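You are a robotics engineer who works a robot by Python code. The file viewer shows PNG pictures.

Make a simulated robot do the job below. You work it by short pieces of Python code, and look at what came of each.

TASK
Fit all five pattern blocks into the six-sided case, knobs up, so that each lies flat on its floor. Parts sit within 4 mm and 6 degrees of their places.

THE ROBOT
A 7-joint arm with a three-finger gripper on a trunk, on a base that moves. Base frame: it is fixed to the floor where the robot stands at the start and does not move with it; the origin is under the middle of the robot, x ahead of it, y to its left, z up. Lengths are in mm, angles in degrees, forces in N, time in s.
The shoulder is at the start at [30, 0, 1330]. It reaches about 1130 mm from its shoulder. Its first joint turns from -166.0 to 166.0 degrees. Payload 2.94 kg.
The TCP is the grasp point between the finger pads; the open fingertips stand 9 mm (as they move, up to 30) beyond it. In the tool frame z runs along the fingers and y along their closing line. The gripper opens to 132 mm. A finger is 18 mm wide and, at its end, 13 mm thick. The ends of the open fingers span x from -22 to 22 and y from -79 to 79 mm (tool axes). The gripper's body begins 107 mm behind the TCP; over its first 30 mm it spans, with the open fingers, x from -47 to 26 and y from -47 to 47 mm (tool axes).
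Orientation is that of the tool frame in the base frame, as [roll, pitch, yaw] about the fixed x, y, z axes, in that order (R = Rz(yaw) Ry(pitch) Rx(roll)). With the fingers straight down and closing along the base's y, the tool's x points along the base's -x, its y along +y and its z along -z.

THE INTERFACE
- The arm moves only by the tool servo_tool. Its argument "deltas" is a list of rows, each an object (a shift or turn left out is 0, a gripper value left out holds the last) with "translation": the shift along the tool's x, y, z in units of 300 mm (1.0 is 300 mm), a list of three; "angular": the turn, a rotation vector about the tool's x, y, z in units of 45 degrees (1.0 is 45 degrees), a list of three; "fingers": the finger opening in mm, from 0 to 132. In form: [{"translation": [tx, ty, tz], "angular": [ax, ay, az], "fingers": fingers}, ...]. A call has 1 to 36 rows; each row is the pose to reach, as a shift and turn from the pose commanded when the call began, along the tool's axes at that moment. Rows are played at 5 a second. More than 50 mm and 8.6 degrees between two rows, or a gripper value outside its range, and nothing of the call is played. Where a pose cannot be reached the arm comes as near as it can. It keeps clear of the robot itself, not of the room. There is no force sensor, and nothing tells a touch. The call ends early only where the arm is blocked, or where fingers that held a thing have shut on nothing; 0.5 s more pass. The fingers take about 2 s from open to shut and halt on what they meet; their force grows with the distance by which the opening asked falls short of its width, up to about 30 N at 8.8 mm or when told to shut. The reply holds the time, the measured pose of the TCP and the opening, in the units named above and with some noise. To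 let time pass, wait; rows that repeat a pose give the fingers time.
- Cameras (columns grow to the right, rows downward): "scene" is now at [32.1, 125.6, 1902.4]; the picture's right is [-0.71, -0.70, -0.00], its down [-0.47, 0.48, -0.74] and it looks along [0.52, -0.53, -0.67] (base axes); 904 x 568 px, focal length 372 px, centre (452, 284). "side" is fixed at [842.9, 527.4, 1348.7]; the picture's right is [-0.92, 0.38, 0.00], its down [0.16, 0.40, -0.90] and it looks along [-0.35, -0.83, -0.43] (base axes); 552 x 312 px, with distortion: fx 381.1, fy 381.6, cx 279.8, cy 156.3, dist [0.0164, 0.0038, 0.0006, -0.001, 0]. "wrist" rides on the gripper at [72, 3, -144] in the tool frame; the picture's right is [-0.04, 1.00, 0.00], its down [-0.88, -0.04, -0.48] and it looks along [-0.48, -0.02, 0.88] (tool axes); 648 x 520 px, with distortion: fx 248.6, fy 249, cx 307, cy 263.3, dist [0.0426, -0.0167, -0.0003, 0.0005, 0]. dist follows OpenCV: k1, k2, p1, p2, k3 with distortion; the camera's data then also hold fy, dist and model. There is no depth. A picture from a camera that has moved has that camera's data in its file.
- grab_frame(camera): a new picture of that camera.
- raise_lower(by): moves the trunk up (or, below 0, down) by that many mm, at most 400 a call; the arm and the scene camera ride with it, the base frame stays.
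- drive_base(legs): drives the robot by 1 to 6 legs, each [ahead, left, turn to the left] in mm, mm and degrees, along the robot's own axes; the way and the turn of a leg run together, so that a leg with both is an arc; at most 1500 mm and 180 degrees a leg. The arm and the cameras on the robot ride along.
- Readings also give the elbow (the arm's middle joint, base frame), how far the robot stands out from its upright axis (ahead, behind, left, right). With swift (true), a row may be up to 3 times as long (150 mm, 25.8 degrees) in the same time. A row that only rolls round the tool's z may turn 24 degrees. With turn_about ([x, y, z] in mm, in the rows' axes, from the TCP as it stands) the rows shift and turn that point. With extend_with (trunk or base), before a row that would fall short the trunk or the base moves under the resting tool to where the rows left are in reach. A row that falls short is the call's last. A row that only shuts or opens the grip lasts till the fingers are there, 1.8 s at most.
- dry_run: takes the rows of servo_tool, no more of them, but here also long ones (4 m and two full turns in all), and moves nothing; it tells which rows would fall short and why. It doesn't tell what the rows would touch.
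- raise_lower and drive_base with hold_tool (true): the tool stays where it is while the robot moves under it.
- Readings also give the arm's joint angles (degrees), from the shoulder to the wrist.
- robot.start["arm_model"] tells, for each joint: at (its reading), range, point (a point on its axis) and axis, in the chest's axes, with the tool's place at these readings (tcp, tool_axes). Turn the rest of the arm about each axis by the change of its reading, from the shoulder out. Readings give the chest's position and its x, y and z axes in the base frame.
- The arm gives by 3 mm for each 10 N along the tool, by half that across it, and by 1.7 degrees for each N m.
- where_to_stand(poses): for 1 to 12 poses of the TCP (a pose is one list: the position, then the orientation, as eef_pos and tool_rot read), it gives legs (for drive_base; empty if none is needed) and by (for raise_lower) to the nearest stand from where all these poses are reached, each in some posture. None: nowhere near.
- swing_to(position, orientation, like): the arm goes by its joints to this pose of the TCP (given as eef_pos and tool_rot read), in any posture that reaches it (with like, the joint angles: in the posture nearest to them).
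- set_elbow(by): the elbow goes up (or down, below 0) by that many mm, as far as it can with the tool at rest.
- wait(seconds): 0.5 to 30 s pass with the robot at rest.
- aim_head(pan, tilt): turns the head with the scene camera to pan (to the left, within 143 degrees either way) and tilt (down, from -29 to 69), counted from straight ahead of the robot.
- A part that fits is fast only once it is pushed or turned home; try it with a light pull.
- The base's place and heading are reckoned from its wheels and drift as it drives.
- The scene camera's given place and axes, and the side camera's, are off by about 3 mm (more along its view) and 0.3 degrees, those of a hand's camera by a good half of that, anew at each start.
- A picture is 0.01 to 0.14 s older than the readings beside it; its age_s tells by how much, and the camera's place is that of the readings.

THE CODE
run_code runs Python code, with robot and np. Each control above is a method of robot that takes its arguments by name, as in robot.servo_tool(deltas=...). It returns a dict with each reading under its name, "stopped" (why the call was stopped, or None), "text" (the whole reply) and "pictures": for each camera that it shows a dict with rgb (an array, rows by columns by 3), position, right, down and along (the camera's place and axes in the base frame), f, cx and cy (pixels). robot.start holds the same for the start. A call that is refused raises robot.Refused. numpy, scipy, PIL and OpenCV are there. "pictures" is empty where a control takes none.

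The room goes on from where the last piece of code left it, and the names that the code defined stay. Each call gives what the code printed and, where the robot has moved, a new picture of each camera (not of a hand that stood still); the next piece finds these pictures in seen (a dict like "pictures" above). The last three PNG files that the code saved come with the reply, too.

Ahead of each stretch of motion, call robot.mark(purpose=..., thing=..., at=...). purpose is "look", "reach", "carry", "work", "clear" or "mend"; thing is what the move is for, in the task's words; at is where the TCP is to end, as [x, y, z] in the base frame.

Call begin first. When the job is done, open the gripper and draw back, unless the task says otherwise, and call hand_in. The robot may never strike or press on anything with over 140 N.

Request:
begin()

```text
The code runs in /workdir/runs/start0.
t: 0.0
eef_pos: [206.5, -477.6, 1127.0]
tool_rot: [180.0, -0.3, 180.0]
width: 132.3
joint angles: [69.8, 9.4, 32.4, 99.7, 0.0, 38.3, -69.8]
elbow: [107.6, -201.9, 1689.8]
trunk travel left (down, up): [-394.0, 146.0]
robot x, y, heading: [-2.2, -1.7, -0.4]
stands out: [270.0, 270.0, 270.0, 567.0]
chest position: [2.3, -4.3, 1333.7]
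chest axes: [[1.0, 0.0, -0.0018], [0.0, 1.0, 0.0026], [0.0018, -0.0026, 1.0]]
head pan, tilt: [-45.3, 42.1]
at 0 s; pictures: scene, wrist, side
```

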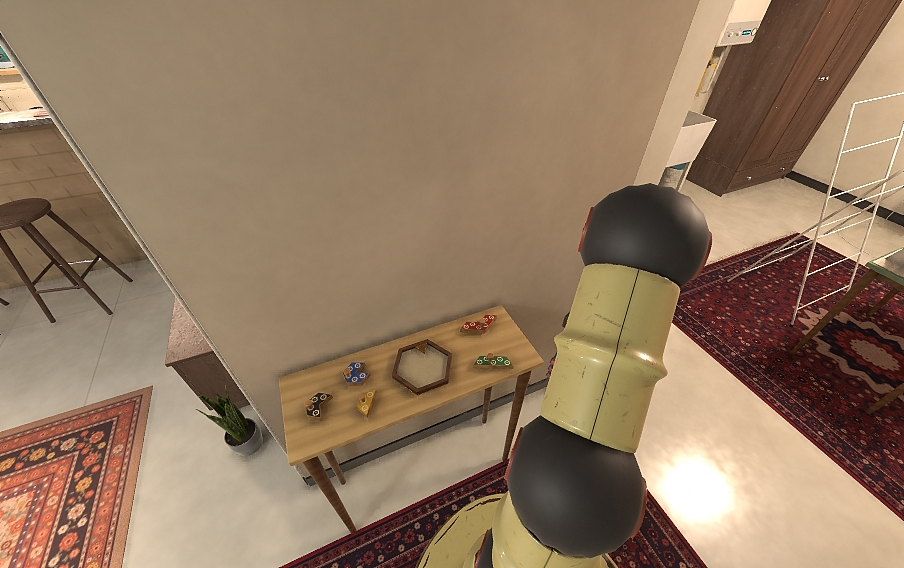

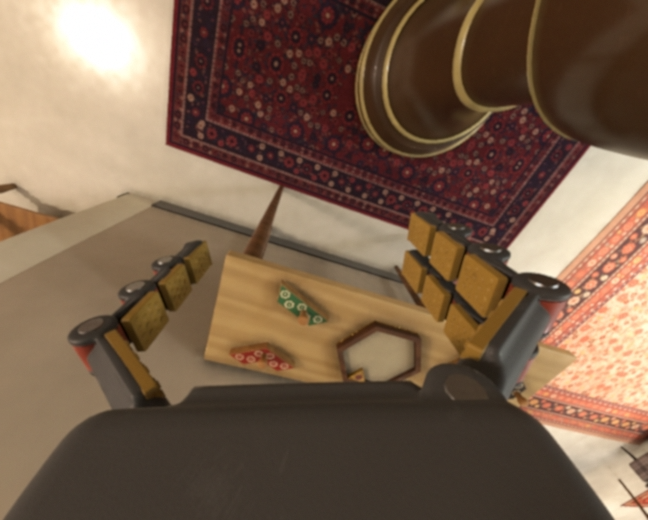

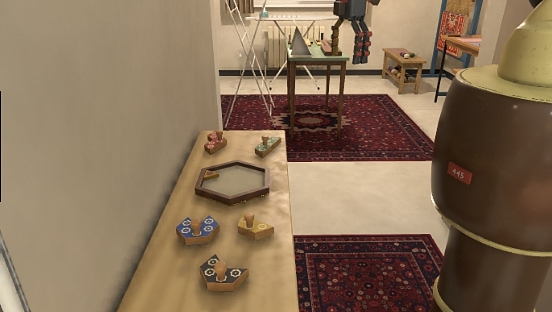

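```python
import numpy as np, cv2
from PIL import Image
print(robot.start.keys())
for k,v in robot.start.items():
    if k not in('pictures',): print(k, v)
for c,p in robot.start['pictures'].items():
    print(c,{k:(v if k!='rgb' else v.shape) for k,v in p.items()})
def crop(p,box,s,name):
    im=Image.fromarray(p['rgb']).crop(box)
    im=im.resize((im.width*s,im.height*s),Image.BICUBIC); im.save(name)
P=robot.start['pictures']
crop(P['scene'],(270,290,550,480),5,'a.png')
crop(P['side'],(150,115,320,312),6,'b.png')
crop(P['wrist'],(195,240,450,400),5,'c.png')
```

```text
dict_keys(['stopped', 'text', 't', 'eef_pos', 'tool_rot', 'width', 'joint angles', 'elbow', 'trunk travel left (down, up)', 'robot x, y, heading', 'stands out', 'chest position', 'chest axes', 'head pan, tilt', 'pictures', 'arm_model'])
stopped None
text t: 0.0
eef_pos: [206.5, -477.6, 1127.0]
tool_rot: [180.0, -0.3, 180.0]
width: 132.3
joint angles: [69.8, 9.4, 32.4, 99.7, 0.0, 38.3, -69.8]
elbow: [107.6, -201.9, 1689.8]
trunk travel left (down, up): [-394.0, 146.0]
robot x, y, heading: [-2.2, -1.7, -0.4]
stands out: [270.0, 270.0, 270.0, 567.0]
chest position: [2.3, -4.3, 1333.7]
chest axes: [[1.0, 0.0, -0.0018], [0.0, 1.0, 0.0026], [0.0018, -0.0026, 1.0]]
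head pan, tilt: [-45.3, 42.1]
t 0.0
eef_pos [206.5, -477.6, 1127.0]
tool_rot [180.0, -0.3, 180.0]
width 132.3
joint angles [69.8, 9.4, 32.4, 99.7, 0.0, 38.3, -69.8]
elbow [107.6, -201.9, 1689.8]
trunk travel left (down, up) [-394.0, 146.0]
robot x, y, heading [-2.2, -1.7, -0.4]
stands out [270.0, 270.0, 270.0, 567.0]
chest position [2.3, -4.3, 1333.7]
chest axes [[1.0, 0.0, -0.0018], [0.0, 1.0, 0.0026], [0.0018, -0.0026, 1.0]]
head pan, tilt [-45.3, 42.1]
arm_model {'at': [69.81, 9.44, 32.38, 99.74, 0.01, 38.34, -69.82], 'range': [[-164.0, 164.0], [-84.0, 118.0], [-26.0, 95.0], [2.0, 147.0], [-164.0, 164.0], [-115.0, 115.0], [-172.0, 172.0]], 'point': [[27.9, 3.0, -181.9], [27.6, 3.5, -3.9], [39.8, -30.3, 216.8], [101.7, -199.0, 356.3], [141.5, -306.8, 279.0], [202.1, -471.2, 59.7], [202.2, -471.5, -10.3]], 'axis': [[0.0018, -0.0026, -1.0], [0.9386, 0.3451, 0.0008], [0.9386, 0.3451, 0.0008], [0.9386, 0.3451, 0.0008], [0.216, -0.5855, -0.7814], [0.9386, 0.345, 0.0009], [0.0025, -0.0042, -1.0]], 'slides': [False, False, False, False, False, False, False], 'tcp': [202.8, -472.3, -208.3], 'tool_axes': [[-1.0, 0.0, -0.0025], [0.0, 1.0, -0.0042], [0.0025, -0.0042, -1.0]]}
scene {'position': array([  32.1,  125.6, 1902.4]), 'right': array([-7.114e-01, -7.028e-01, -6.000e-04]), 'down': array([-0.4728,  0.4791, -0.7396]), 'along': array([ 0.5201, -0.5258, -0.6731]), 'f': 371.9, 'cx': 452.0, 'cy': 284.0, 'age_s': 0.024, 'rgb': (568, 904, 3)}
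wrist {'position': array([ 136.1, -475.6, 1270.5]), 'right': array([ 4.290e-02,  9.991e-01, -5.000e-04]), 'down': array([ 0.8801, -0.0375,  0.4732]), 'along': array([ 0.4728, -0.0207, -0.881 ]), 'f': 248.6, 'cx': 307.0, 'cy': 263.3, 'fy': 249.0, 'dist': array([ 0.0426, -0.0167, -0.0003,  0.0005,  0.    ]), 'model': 'radial', 'age_s': 0.031, 'rgb': (520, 648, 3)}
side {'position': array([ 842.9,  527.4, 1348.7]), 'right': array([-0.9234,  0.3839,  0.    ]), 'down': array([ 0.1645,  0.3957, -0.9035]), 'along': array([-0.3468, -0.8343, -0.4285]), 'f': 381.1, 'cx': 279.8, 'cy': 156.3, 'fy': 381.6, 'dist': array([ 0.0164,  0.0038,  0.0006, -0.001 ,  0.    ]), 'model': 'radial', 'age_s': 0.021, 'rgb': (312, 552, 3)}
at 0 s; pictures: a.png, b.png, c.png
```

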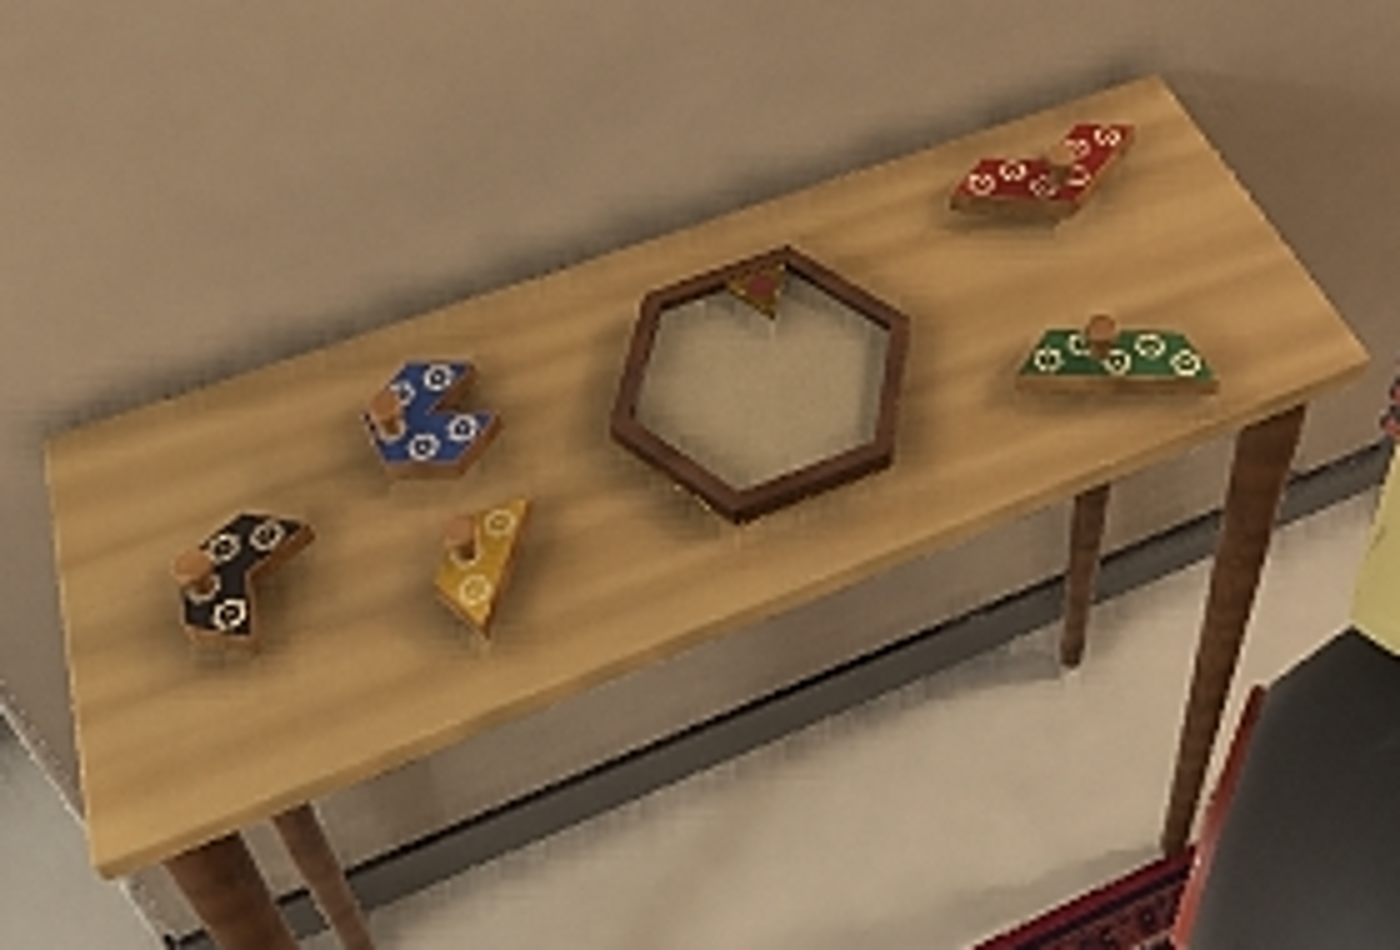

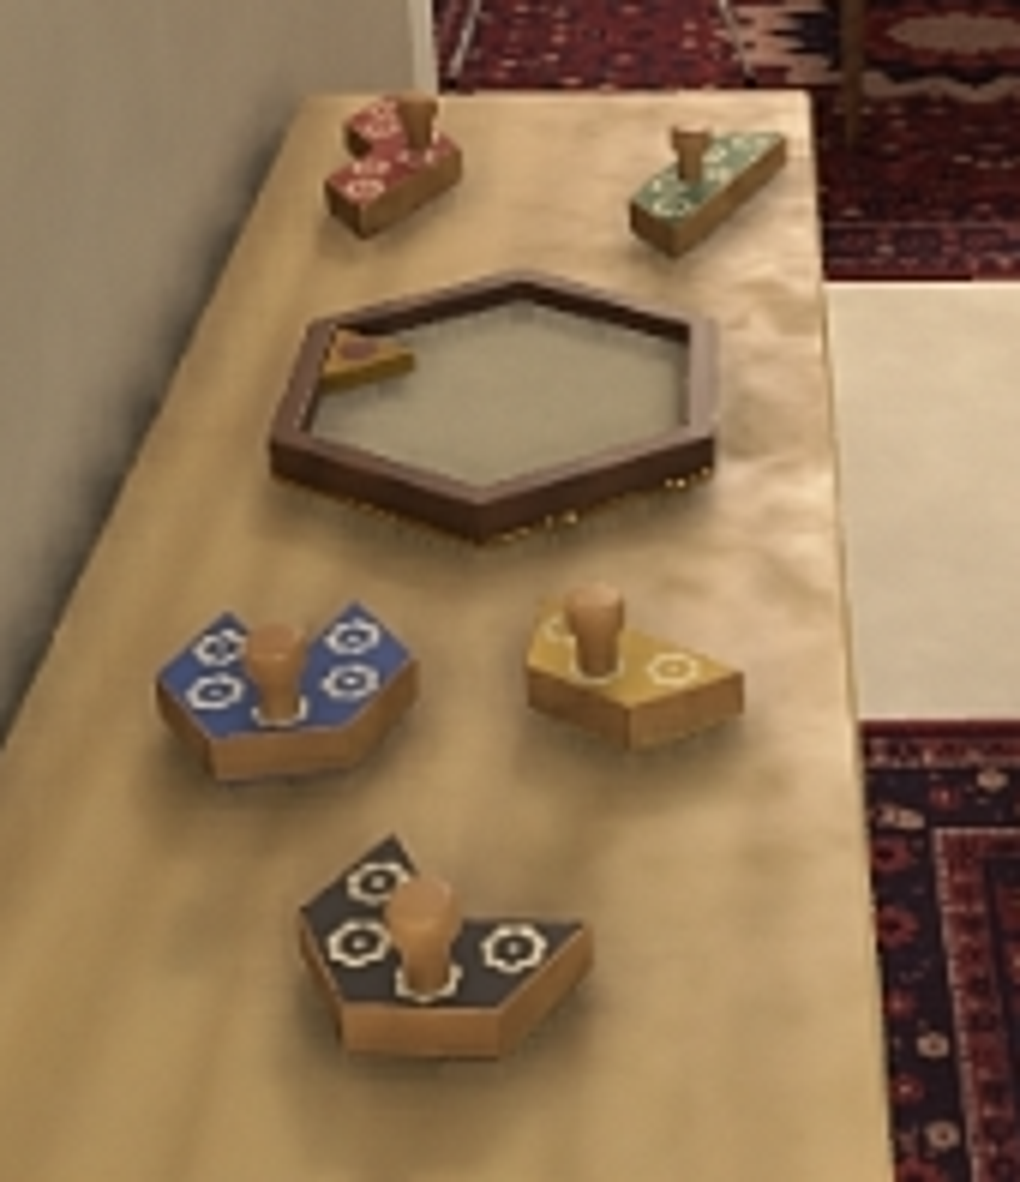

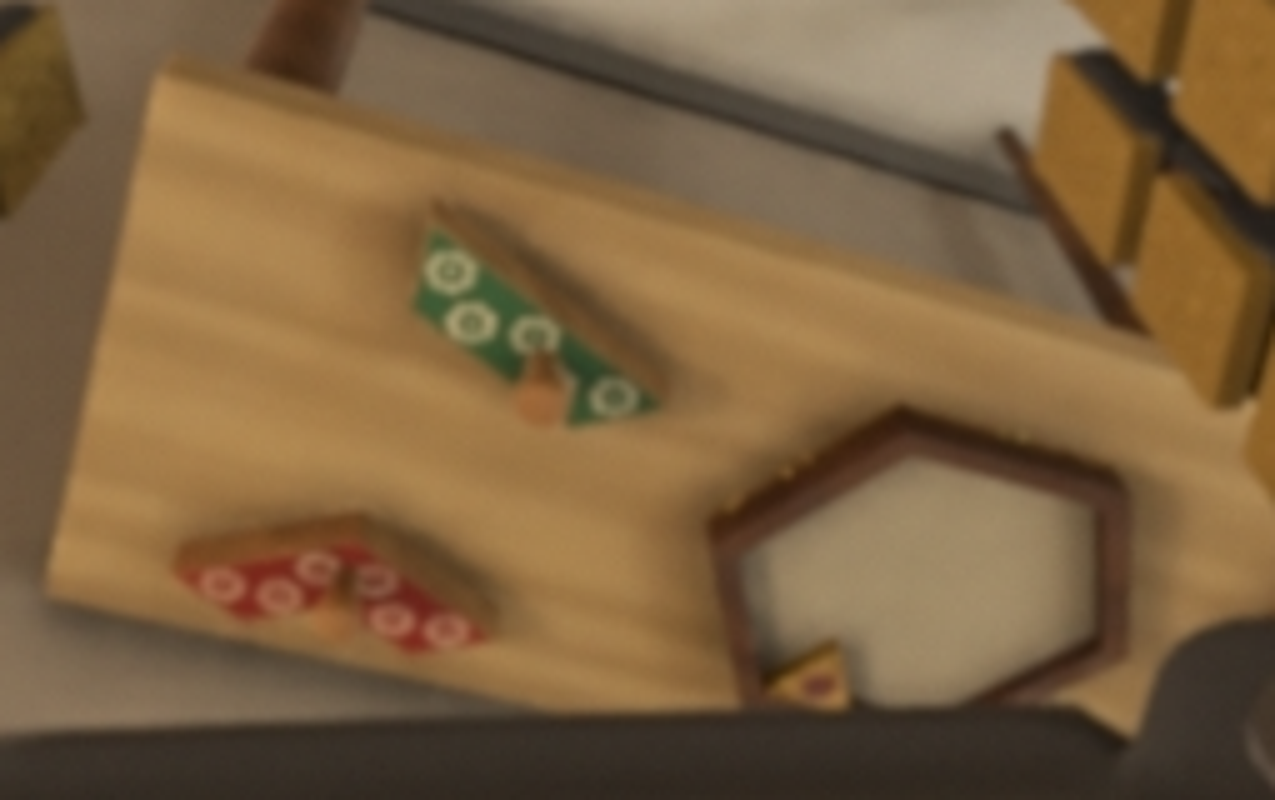

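```python
def grab(c,n=1):
    fr=[robot.grab_frame(camera=c)['pictures'][c] for _ in range(n)]
    p=dict(fr[-1]); p['rgb']=np.clip(np.mean([f['rgb'].astype(float) for f in fr],0)+.5,0,255).astype(np.uint8)
    for k in ('position','right','down','along'):
        p[k]=np.mean([f[k] for f in fr],0)
    p['all']=fr
    return p
S0=grab('scene',6); D0=grab('side',6); W0=grab('wrist',6)
for p in (S0,D0,W0):
    print([f['position'] for f in p['all']], np.std([f['rgb'].astype(float) for f in p['all']],0).mean())
r=robot.grab_frame(camera='side'); print(r['text'])
def cropg(p,box,s,name,step=10,pts=None,lines=None):
    im=Image.fromarray(p['rgb']).crop(box)
    im=np.array(im.resize((im.width*s,im.height*s),Image.BICUBIC))
    if step:
      for x in range((box[0]//step+1)*step,box[2],step):
        X=int((x-box[0]+.5)*s); cv2.line(im,(X,0),(X,8),(0,255,255),1); cv2.putText(im,str(x),(X-14,22),0,.42,(0,255,255),1)
      for y in range((box[1]//step+1)*step,box[3],step):
        Y=int((y-box[1]+.5)*s); cv2.line(im,(0,Y),(8,Y),(0,255,255),1); cv2.putText(im,str(y),(10,Y+4),0,.42,(0,255,255),1)
    f=lambda q:(int(round(((q[0]-box[0]+.5)*s-.5)*16)),int(round(((q[1]-box[1]+.5)*s-.5)*16)))
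    if lines is not None:
        for L in lines:
            for a,b in zip(L[:-1],L[1:]): cv2.line(im,f(a),f(b),(0,255,255),1,cv2.LINE_AA,4)
    if pts is not None:
        for q in pts: cv2.circle(im,f(q),32,(255,0,255),-1,cv2.LINE_AA,4)
    Image.fromarray(im).save(name)
cropg(S0,(380,305,520,405),10,'a.png')
cropg(S0,(295,350,395,430),12,'b.png')
cropg(D0,(170,120,295,300),8,'c.png')
```

```text
[array([  32.1,  125.6, 1902.4]), array([  32.1,  125.6, 1902.4]), array([  32.1,  125.6, 1902.4]), array([  32.1,  125.6, 1902.4]), array([  32.1,  125.6, 1902.4]), array([  32.1,  125.6, 1902.4])] 0.6968574250375721
[array([ 842.9,  527.4, 1348.7]), array([ 842.9,  527.4, 1348.7]), array([ 842.9,  527.4, 1348.7]), array([ 842.9,  527.4, 1348.7]), array([ 842.9,  527.4, 1348.7]), array([ 842.9,  527.4, 1348.7])] 0.6627293937572285
[array([ 136.1, -475.6, 1270.5]), array([ 136.1, -475.6, 1270.5]), array([ 136.1, -475.6, 1270.5]), array([ 136.1, -475.6, 1270.5]), array([ 136.1, -475.6, 1270.5]), array([ 136.1, -475.6, 1270.5])] 3.181575528735345
taken
at 0 s; pictures: a.png, b.png, c.png
```

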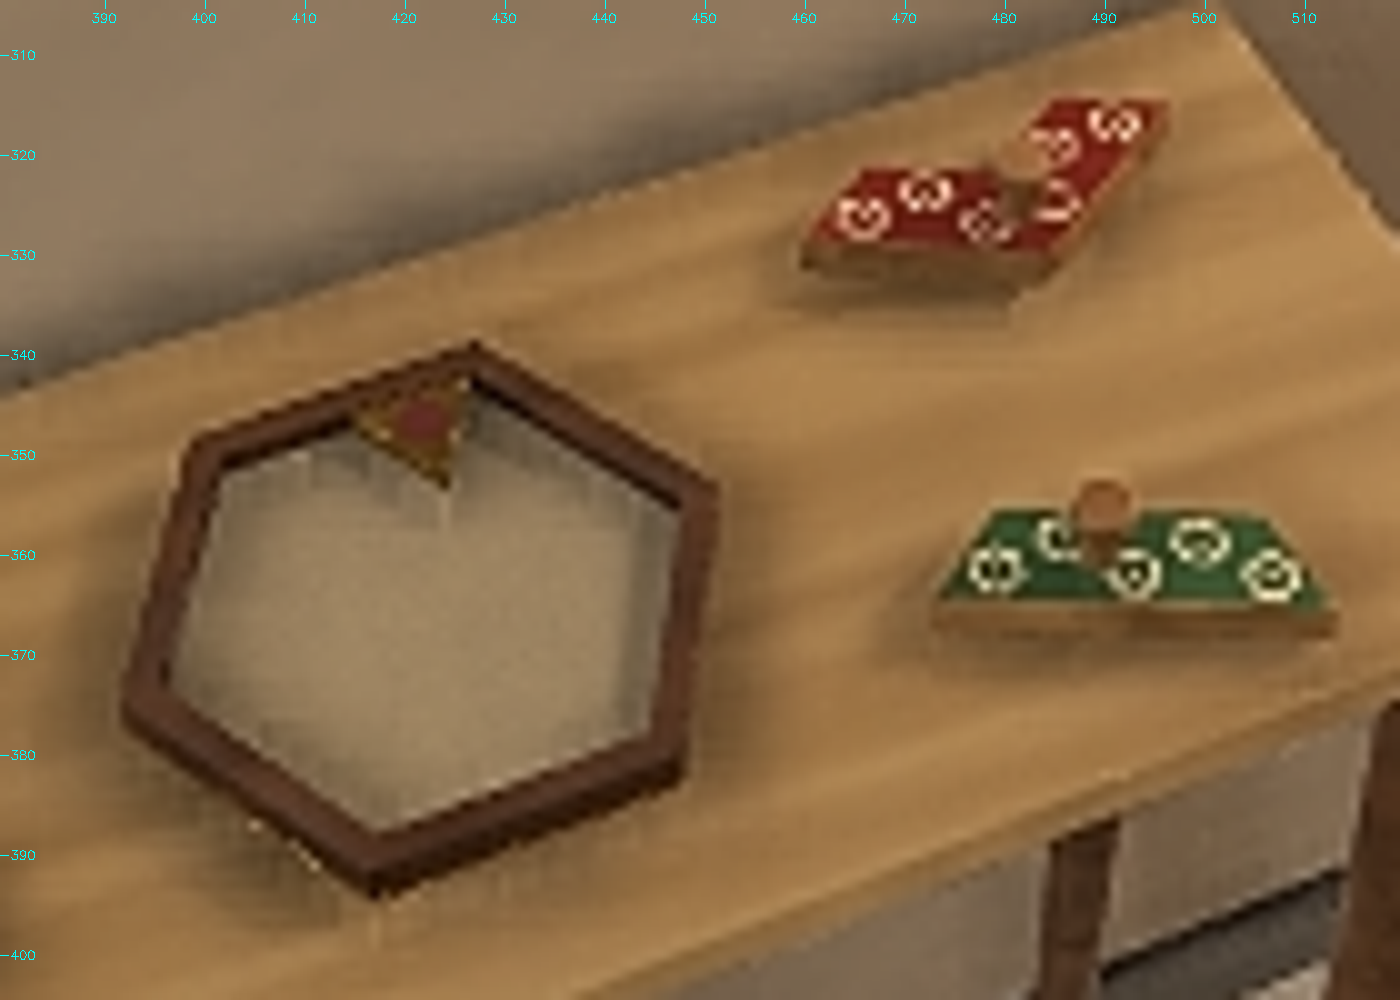

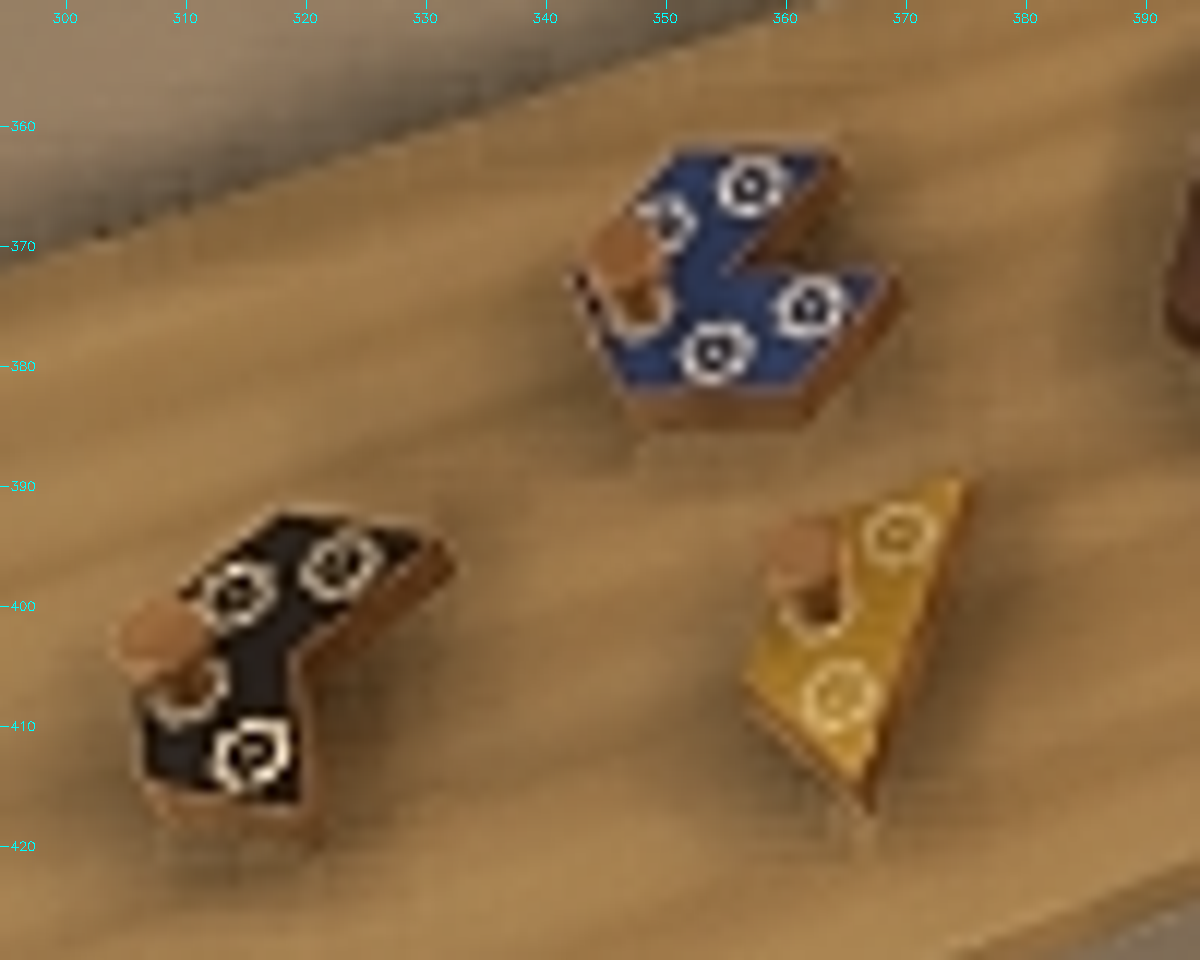

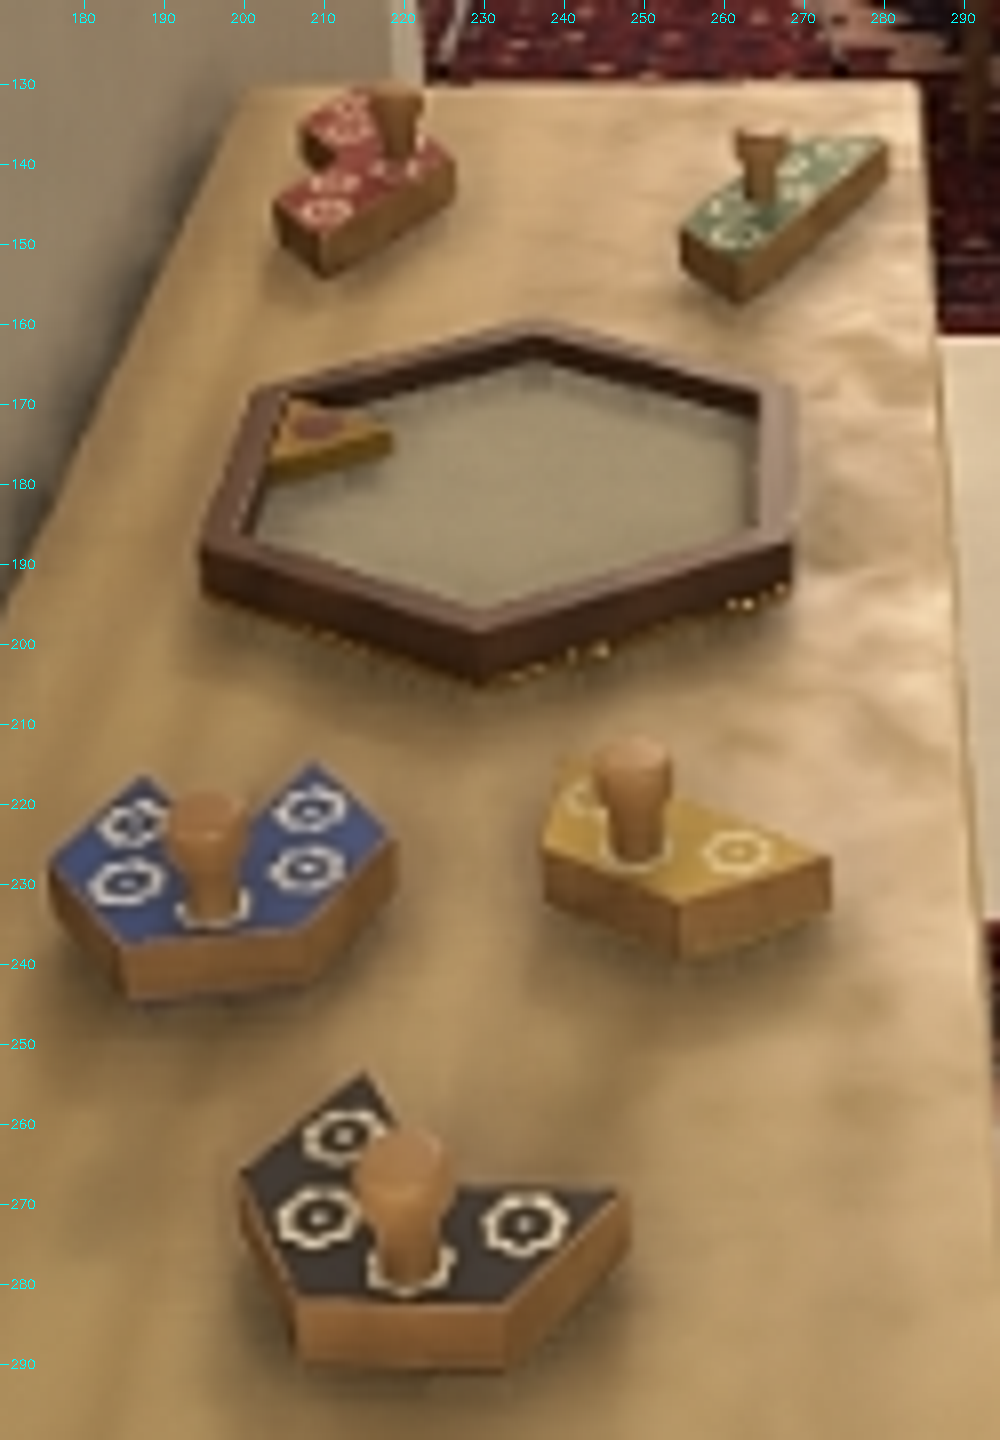

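```python
from scipy.optimize import least_squares
from scipy.spatial.transform import Rotation as Rot
def camR(p):
    M=np.array([p['right'],p['down'],p['along']]); U,_,V=np.linalg.svd(M); return U@V
def proj(p,X):
    # returns index coords (pixel centre = integer)
    X=np.atleast_2d(np.asarray(X,float)); c=(X-p['position'])@camR(p).T
    x=c[:,0]/c[:,2]; y=c[:,1]/c[:,2]
    if 'dist' in p:
        k1,k2,p1,p2,k3=p['dist']; r2=x*x+y*y; g=1+k1*r2+k2*r2**2+k3*r2**3
        x,y=x*g+2*p1*x*y+p2*(r2+2*x*x), y*g+p1*(r2+2*y*y)+2*p2*x*y
    return np.stack([p['f']*x+p['cx']-.5,p.get('fy',p['f'])*y+p['cy']-.5],1)
def ray(p,uv):
    uv=np.atleast_2d(np.asarray(uv,float))+.5
    K=np.array([[p['f'],0,p['cx']],[0,p.get('fy',p['f']),p['cy']],[0,0,1]])
    n=cv2.undistortPointsIter(uv.reshape(-1,1,2),K,np.array(p.get('dist',np.zeros(5))),None,None,(3,50,1e-9)).reshape(-1,2) if hasattr(cv2,'undistortPointsIter') else cv2.undistortPoints(uv.reshape(-1,1,2),K,np.array(p.get('dist',np.zeros(5)))).reshape(-1,2)
    d=np.c_[n,np.ones(len(n))]@camR(p); return d/np.linalg.norm(d,axis=1)[:,None]
def onz(p,uv,z):
    d=ray(p,uv); return p['position']+d*((z-p['position'][2])/d[:,2])[:,None]
def tri(obs):
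    A=np.zeros((3,3));b=np.zeros(3)
    for p,uv in obs:
        d=ray(p,uv)[0]; M=np.eye(3)-np.outer(d,d); A+=M; b+=M@p['position']
    X=np.linalg.solve(A,b); return X,[np.round(proj(p,X)[0]-uv,1).tolist() for p,uv in obs]
A_=lambda x,y:np.array([380+x/10-.5,305+y/10-.5])
B_=lambda x,y:np.array([295+x/12-.5,350+y/12-.5])
C_=lambda x,y:np.array([170+x/8-.5,120+y/8-.5])
Wc=lambda x,y:np.array([195+x/5-.5,240+y/5-.5])
np.set_printoptions(precision=2,suppress=True,linewidth=160)
pairs={
'blk f1':(B_(338,567),C_(344,1136)),'blk f2':(B_(236,594),C_(318,1218)),'blk f4':(B_(252,753),C_(524,1224)),
'blk knob':(B_(160,632),C_(404,1160)),
'blu f1':(B_(751,186),C_(133,823)),'blu f4':(B_(716,352),C_(308,868)),'blu f5':(B_(811,306),C_(310,809)),'blu knob':(B_(622,250),C_(208,815)),
'yel f3':(B_(840,695),C_(738,851)),'yel knob':(B_(800,553),C_(634,757)),
'grn knob':(A_(1103,506),C_(764,137),Wc(540,403)),'grn f1':(A_(995,568),C_(738,235),Wc(614,397)),
'red f1':(A_(863,216),C_(327,210),Wc(447,629)),'red knob':(A_(1021,158),C_(395,98),Wc(333,620)),
'case a':(A_(475,340),C_(252,388)),'case b':(A_(720,486),C_(535,318),Wc(712,545)),'case c':(A_(686,755),C_(797,388),Wc(905,428)),'case d':(A_(372,870),C_(794,540),Wc(1130,495)),'case e':(A_(120,700),C_(480,630),Wc(1128,660)),'case f':(A_(190,442),C_(200,545)),
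}
for k,v in pairs.items():
    print(k,*tri(list(zip((S0,D0,W0),v))))
print('table', tri([(S0,(270+1160/5-.5,290+75/5-.5)),(D0,C_(245,85)),(W0,Wc(48,590))]), tri([(S0,(270+1370/5-.5,290+355/5-.5)),(D0,C_(918,85)),(W0,Wc(160,75))]))
```

```text
blk f1 [745.08 -30.23 872.34] [[-0.0, 0.4], [-0.4, -0.3]]
blk f2 [756.86  -7.59 871.58] [[-0.0, 0.5], [-0.7, -0.5]]
blk f4 [715.03  12.24 871.59] [[-0.0, 0.5], [-0.6, -0.4]]
blk knob [740.92  14.57 900.32] [[-0.0, 0.5], [-0.6, -0.4]]
blu f1 [ 767.75 -172.84  872.13] [[0.0, 0.3], [-0.4, -0.3]]
blu f4 [ 729.53 -135.18  872.33] [[0.0, 0.4], [-0.5, -0.4]]
blu f5 [ 723.15 -161.33  872.33] [[0.0, 0.5], [-0.5, -0.4]]
blu knob [ 754.48 -128.5   900.22] [[0.0, 0.5], [-0.6, -0.4]]
yel f3 [623.57 -99.48 872.08] [[-0.0, 0.5], [-0.6, -0.4]]
yel knob [ 647.11 -109.69  900.61] [[-0.0, 0.2], [-0.2, -0.1]]
grn knob [ 466.47 -497.33  896.6 ] [[0.8, 1.0], [-0.5, 0.1], [0.2, 1.6]]
grn f1 [ 487.56 -468.46  870.54] [[0.6, 0.9], [-0.3, 0.2], [-0.0, 1.6]]
red f1 [ 625.65 -550.94  869.84] [[0.4, 0.9], [-0.0, 0.4], [-0.5, 1.9]]
red knob [ 587.4  -594.72  895.01] [[0.8, 1.2], [-0.5, 0.2], [-0.2, 2.1]]
case a [ 685.05 -411.37  872.77] [[0.0, 0.3], [-0.3, -0.2]]
case b [ 578.02 -427.91  869.28] [[0.4, 0.9], [0.4, 0.6], [-0.6, 2.3]]
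case c [ 511.13 -345.73  868.21] [[0.6, 0.9], [-0.3, 0.2], [0.0, 1.5]]
case d [ 550.68 -246.56  869.94] [[0.6, 1.0], [-0.4, 0.2], [0.1, 1.5]]
case e [ 655.74 -230.56  870.53] [[0.6, 0.8], [-0.2, 0.5], [0.1, 1.5]]
case f [ 722.27 -312.2   872.44] [[0.0, 0.3], [-0.3, -0.2]]
table (array([ 616.41, -746.66,  847.76]), [[0.0, 0.7], [0.4, 0.7], [-1.4, 2.2]]) (array([ 341.35, -636.41,  849.62]), [[0.6, 1.3], [-0.4, -0.2], [-0.3, 1.7]])
at 0 s; pictures: none, as the robot has not moved
```

```python
def topview(p,z,x0,x1,y0,y1,s):
    # image right = +x, up = +y
    xs=x0+(np.arange(int((x1-x0)*s))+.5)/s; ys=y1-(np.arange(int((y1-y0)*s))+.5)/s
    X,Y=np.meshgrid(xs,ys); uv=proj(p,np.c_[X.ravel(),Y.ravel(),np.full(X.size,z)]).reshape(*X.shape,2).astype(np.float32)
    return cv2.remap(p['rgb'],uv[...,0],uv[...,1],cv2.INTER_CUBIC)
def ticks(im,x0,x1,y0,y1,s,st=50):
    for x in range(int(x0//st+1)*st,int(x1),st):
        X=int((x-x0)*s); cv2.line(im,(X,0),(X,8),(0,255,255),1); cv2.putText(im,str(x),(X-14,22),0,.42,(0,255,255),1)
    for y in range(int(y0//st+1)*st,int(y1),st):
        Y=int((y1-y)*s); cv2.line(im,(0,Y),(8,Y),(0,255,255),1); cv2.putText(im,str(y),(10,Y+4),0,.42,(0,255,255),1)
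    return im
bx=(340,880,-720,100,1.5)
Image.fromarray(np.hstack([ticks(topview(p,872,*bx),*bx) for p in (S0,D0)])).save('a.png')
cropg(D0,(325,0,395,75),10,'b.png')
cropg(W0,(40,180,600,440),2,'c.png',50)
```

```text
at 0 s; pictures: a.png, b.png, c.png
```

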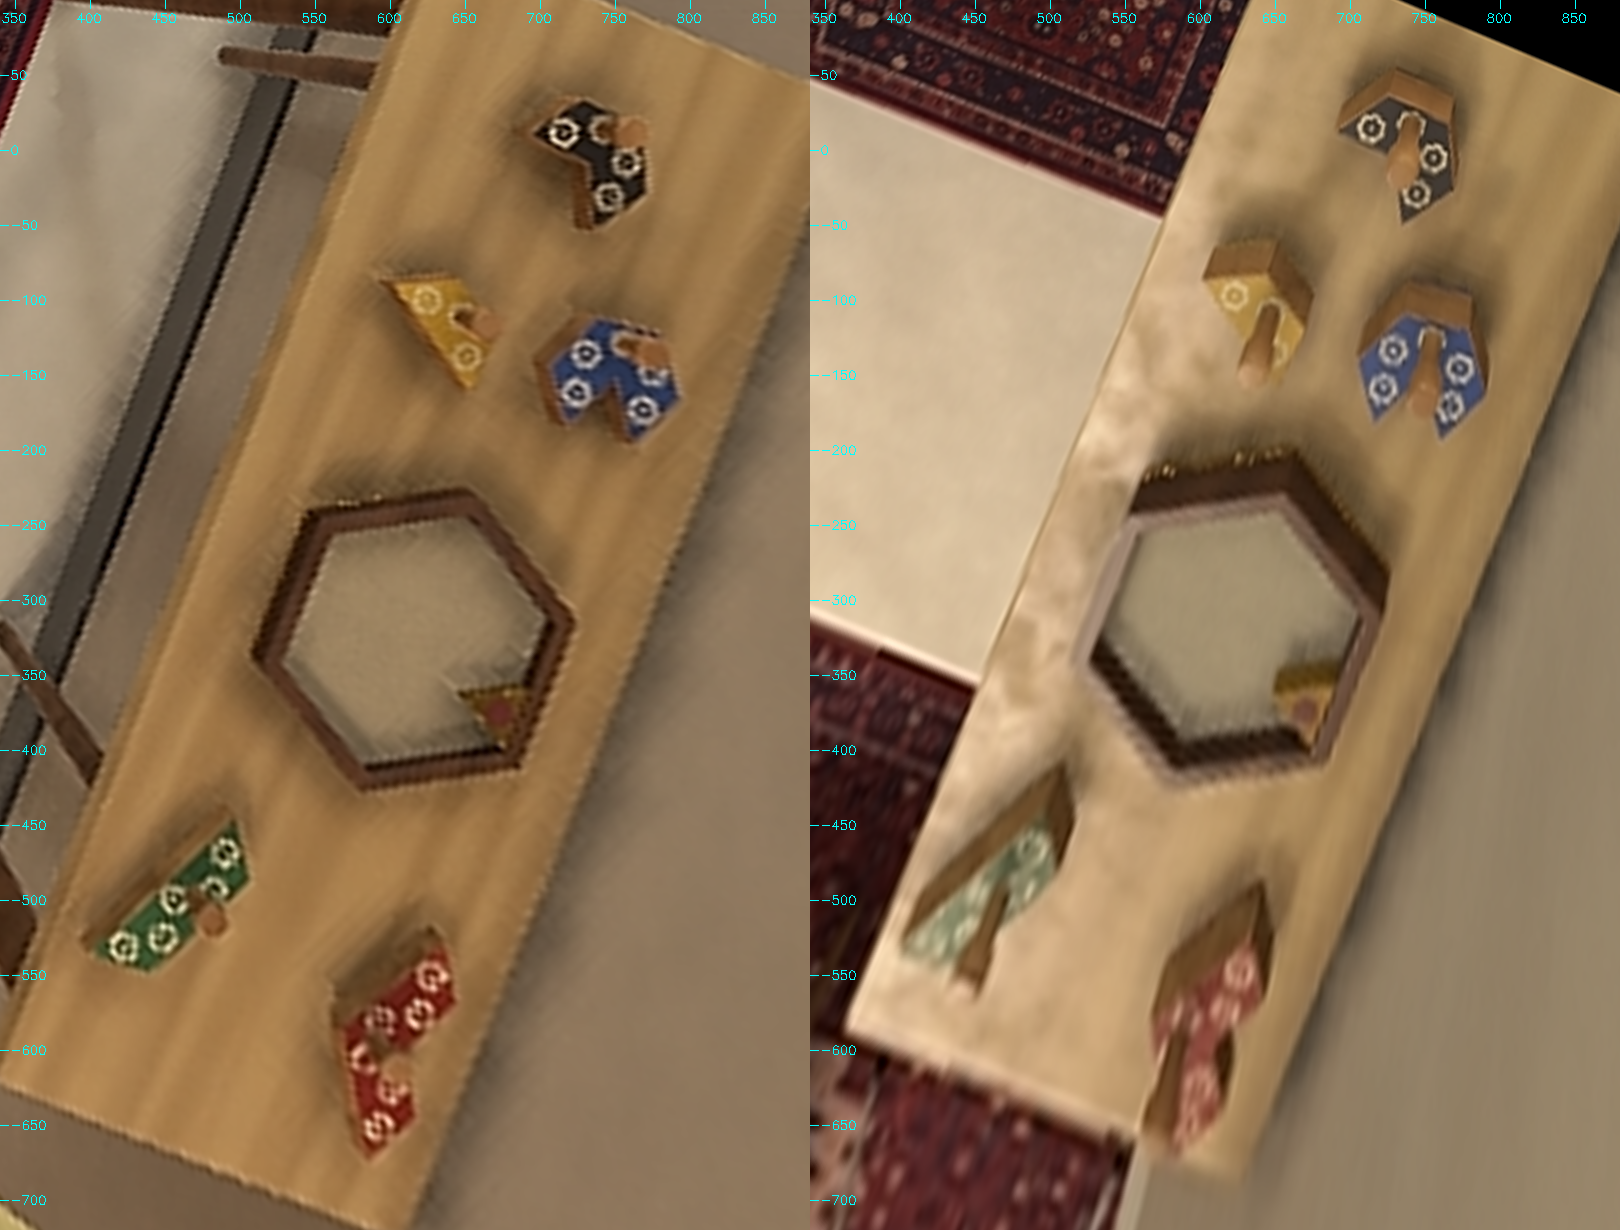

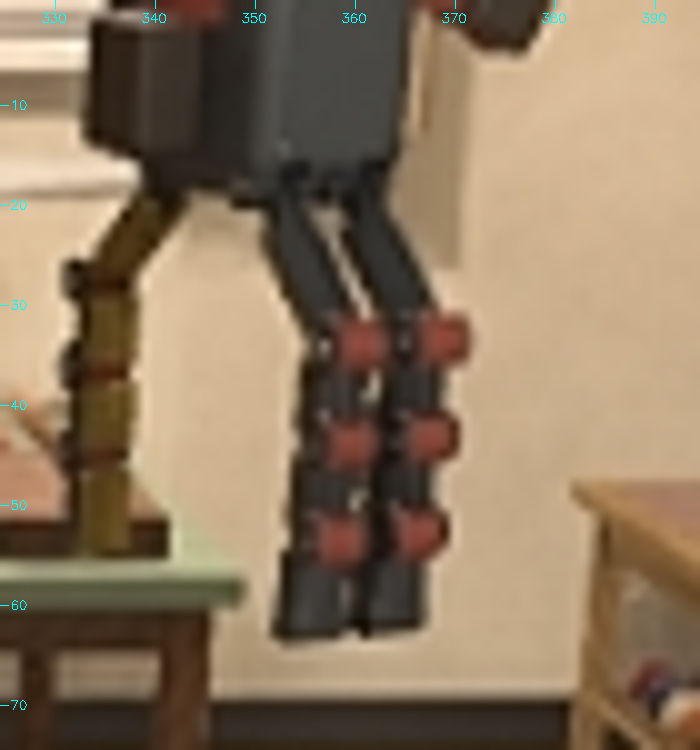

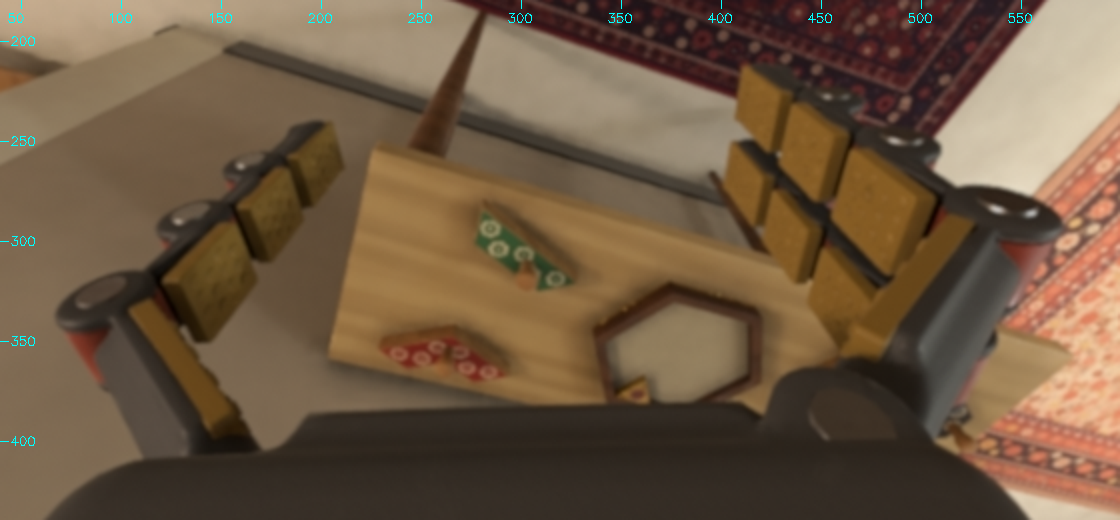

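```python
h=np.sqrt(3)/2
def R2(a): a=np.radians(a); return np.array([[np.cos(a),-np.sin(a)],[np.sin(a),np.cos(a)]])
u=lambda a:np.array([np.cos(np.radians(a)),np.sin(np.radians(a))])
def fan(n): return np.array([u(30+60*k)/np.sqrt(3) for k in range(n)])
SH={'blue':dict(poly=np.array([[0,0]]+[u(60*k) for k in range(6)]),cells=fan(5)),
'black':dict(poly=np.array([[0,0]]+[u(60*k) for k in range(5)]),cells=fan(4)),
'yellow':dict(poly=np.array([u(60*k) for k in range(4)]),cells=fan(3)),
'green':dict(poly=np.array([[0,0],[3,0],[2.5,h],[.5,h]]),cells=np.array([[.5,h/3],[1,2*h/3],[1.5,h/3],[2,2*h/3],[2.5,h/3]])),
'red':dict(poly=np.array([[0,0],[2,0],[1.5,h],[.5,h],[0,2*h],[-1,2*h]]),cells=np.array([[1.5,h/3],[1,2*h/3],[.5,h/3],[0,2*h/3],[0,4*h/3],[-.5,5*h/3]]))}
T_=lambda x,y:np.array([340+x/1.5,100-y/1.5])
obs={'blue':{0:T_(643,409),3:T_(585,353),4:T_(575,393)},'black':{0:T_(608,196),1:T_(626,162),3:T_(563,132)},'yellow':{0:T_(466,356),2:T_(426,300)},
'green':{0:T_(226,852),2:T_(173,899),3:T_(162,937),4:T_(123,947)},'red':{5:T_(431,977),4:T_(418,1015),3:T_(380,1020),0:T_(377,1127)}}
def fit2(a,b):
    a=np.array(a);b=np.array(b);ca=a.mean(0);cb=b.mean(0)
    za=(a-ca)@[1,1j];zb=(b-cb)@[1,1j];k=(zb*za.conj()).sum()/(abs(za)**2).sum()
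    th=np.degrees(np.angle(k)); return cb-abs(k)*R2(th)@ca,th,abs(k),np.abs(zb-k*za).max()
kn={'blue':(754.5,-128.5),'black':(741,14.5),'yellow':(647,-109.7),'green':(468,-497),'red':(589,-594)}
pose={}
for n,o in obs.items():
    t,th,s,e=fit2([SH[n]['cells'][i] for i in o],list(o.values())); pose[n]=np.r_[t,th]
    SH[n]['knob']=R2(-th)@(np.array(kn[n])-t)/s
    print(n,t,th,s,e,'knob',SH[n]['knob'])
case=np.array([617.5,-328.5,8.7]); s0=46
cells=[]
for i in range(-4,5):
    for j in range(-4,5):
        for off in ([.5,h/3],[1,2*h/3]):
            c=np.array([i+.5*j,h*j])+off
            if all(c@u(30+60*k)<2*h for k in range(6)): cells.append(c)
cells=np.array(cells); fx=R2(-case[2])@(T_(500,711)-case[:2])/s0
fi=np.argmin(np.linalg.norm(cells-fx,axis=1)); print(len(cells),fx,cells[fi])
pl={}
for n in SH:
    pl[n]=[]
    for k in range(6):
        for i in range(-4,5):
            for j in range(-4,5):
                t=np.array([i+.5*j,h*j]); c=SH[n]['cells']@R2(60*k).T+t
                d=np.linalg.norm(c[:,None]-cells[None],axis=2)
                if d.min(1).max()<.01 and fi not in d.argmin(1): pl[n].append((k,t,frozenset(d.argmin(1))))
sols=[]
def rec(ns,used,cur):
    if not ns: sols.append(dict(cur)); return
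    for k,t,c in pl[ns[0]]:
        if not c&used: rec(ns[1:],used|c,cur+[(ns[0],(k,t))])
rec(list(SH),frozenset(),[])
wrap=lambda a:(a+180)%360-180
col={'blue':(60,90,200),'black':(40,40,40),'yellow':(220,180,40),'green':(40,150,60),'red':(200,40,40)}
ims=[]
for so in sols:
    im=np.full((300,300,3),200,np.uint8)
    for n,(k,t) in so.items():
        w=lambda q:((np.atleast_2d(q)@R2(60*k).T+t)@R2(case[2]).T*[65,-65]+150).astype(np.int32)
        cv2.fillPoly(im,[w(SH[n]['poly'])],col[n]); cv2.circle(im,tuple(int(v) for v in w(SH[n]['knob'])[0]),13,(200,140,90),-1)
    ims.append(im); print({n:round(wrap(case[2]+60*k-pose[n][2])) for n,(k,t) in so.items()})
Image.fromarray(np.hstack(ims)).save('a.png')
```

```text
blue [ 749.29 -154.15] -73.7179995813013 46.6882029074241 0.30674584137662825 knob [-0.5   0.26]
black [730.59  -9.58] -85.47468359573726 45.5762094361828 0.7125749122516899 knob [-0.51  0.27]
yellow [ 626.56 -126.36] -54.46232220802555 45.87906809089405 1.7763568394002505e-15 knob [-0.04  0.57]
green [ 498.3  -442.18] -137.35262282639863 46.58931277293224 0.67720405912386 knob [1.28 0.42]
red [ 566.48 -585.36] -80.09990325531507 45.95931245270766 1.067628490726933 knob [0.27 0.45]
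24 [ 1.05 -1.16] [ 1.   -1.15]
{'blue': -98, 'black': -26, 'yellow': 63, 'green': 146, 'red': 89}
at 0 s; pictures: a.png
```

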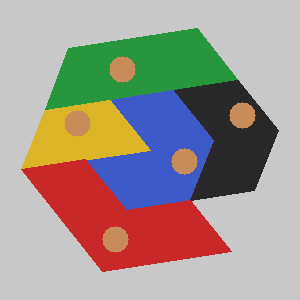

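```python
nw=np.array([.928,-.372,0])
cropg(S0,(290,370,560,500),5,'a.png',20)
print('baseboard wrist',onz(W0,[(160,201),(240,227),(330,256)],0)@nw)
print('table back',onz(S0,[(279,377.5),(501.5,304.5)],853)@nw,'front',onz(S0,[(289,462),(543,360.5)],853)@nw)
def Rtool(phi):
    x=np.r_[u(phi),0]; z=np.array([0,0,-1.]); return np.c_[x,np.cross(z,x),z]
def rpy(R): return Rot.from_matrix(R).as_euler('xyz',degrees=True)
def Rof(r): return Rot.from_euler('xyz',r['tool_rot'],degrees=True).as_matrix()
sol=sols[0]
phig={'green':120,'red':150,'black':200,'blue':215,'yellow':115}
for n in phig:
    k,t=sol[n]; d=wrap(case[2]+60*k-pose[n][2])
    kp=case[:2]+R2(case[2])@(R2(60*k)@SH[n]['knob']+t)*s0
    ps=[[*kn[n],z,*rpy(Rtool(phig[n]))] for z in (900,990)]+[[*kp,z,*rpy(Rtool(phig[n]+d))] for z in (900,990)]
    print(n,kp,d,robot.where_to_stand(poses=np.array(ps).tolist())['text'])
class St: pass
st=St(); st.p=np.array(robot.start['eef_pos']); st.R=Rof(robot.start); st.w=132; st.last=robot.start; st.log=[]
def mkrows(poses):
    rows=[]
    for p,R,w in poses:
        r={'translation':(st.R.T@(p-st.p)/300).tolist(),'angular':(Rot.from_matrix(st.R.T@R).as_rotvec(degrees=True)/45).tolist()}
        if w is not None: r['fingers']=float(w)
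        rows.append(r)
    return rows
for n in phig:
    print(n,robot.dry_run(deltas=mkrows([(np.r_[kn[n],1000],Rtool(phig[n]),None),(np.r_[kn[n],900],Rtool(phig[n]),None)]))['text'])
```

```text
baseboard wrist [859.32 860.29 860.95]
table back [846.3  848.79] front [551.08 557.58]
green [ 598.31 -271.36] 146.05262282639865 legs: []
by: 0.0
red [ 593.2  -391.86] 88.79990325531509 legs: [[150.0, -75.0, 0.0]]
by: 0.0
black [ 683.02 -304.24] -25.82531640426282 legs: [[75.0, 0.0, 0.0]]
by: 0.0
blue [ 641.87 -336.92] -97.58200041869873 legs: [[75.0, 0.0, 0.0]]
by: 0.0
yellow [ 566.37 -309.62] 63.16232220802556 legs: []
by: 0.0
green every row is in reach
red every row is in reach
black every row is in reach
blue every row is in reach
yellow every row is in reach
at 0 s; pictures: scene, wrist, side, a.png
```

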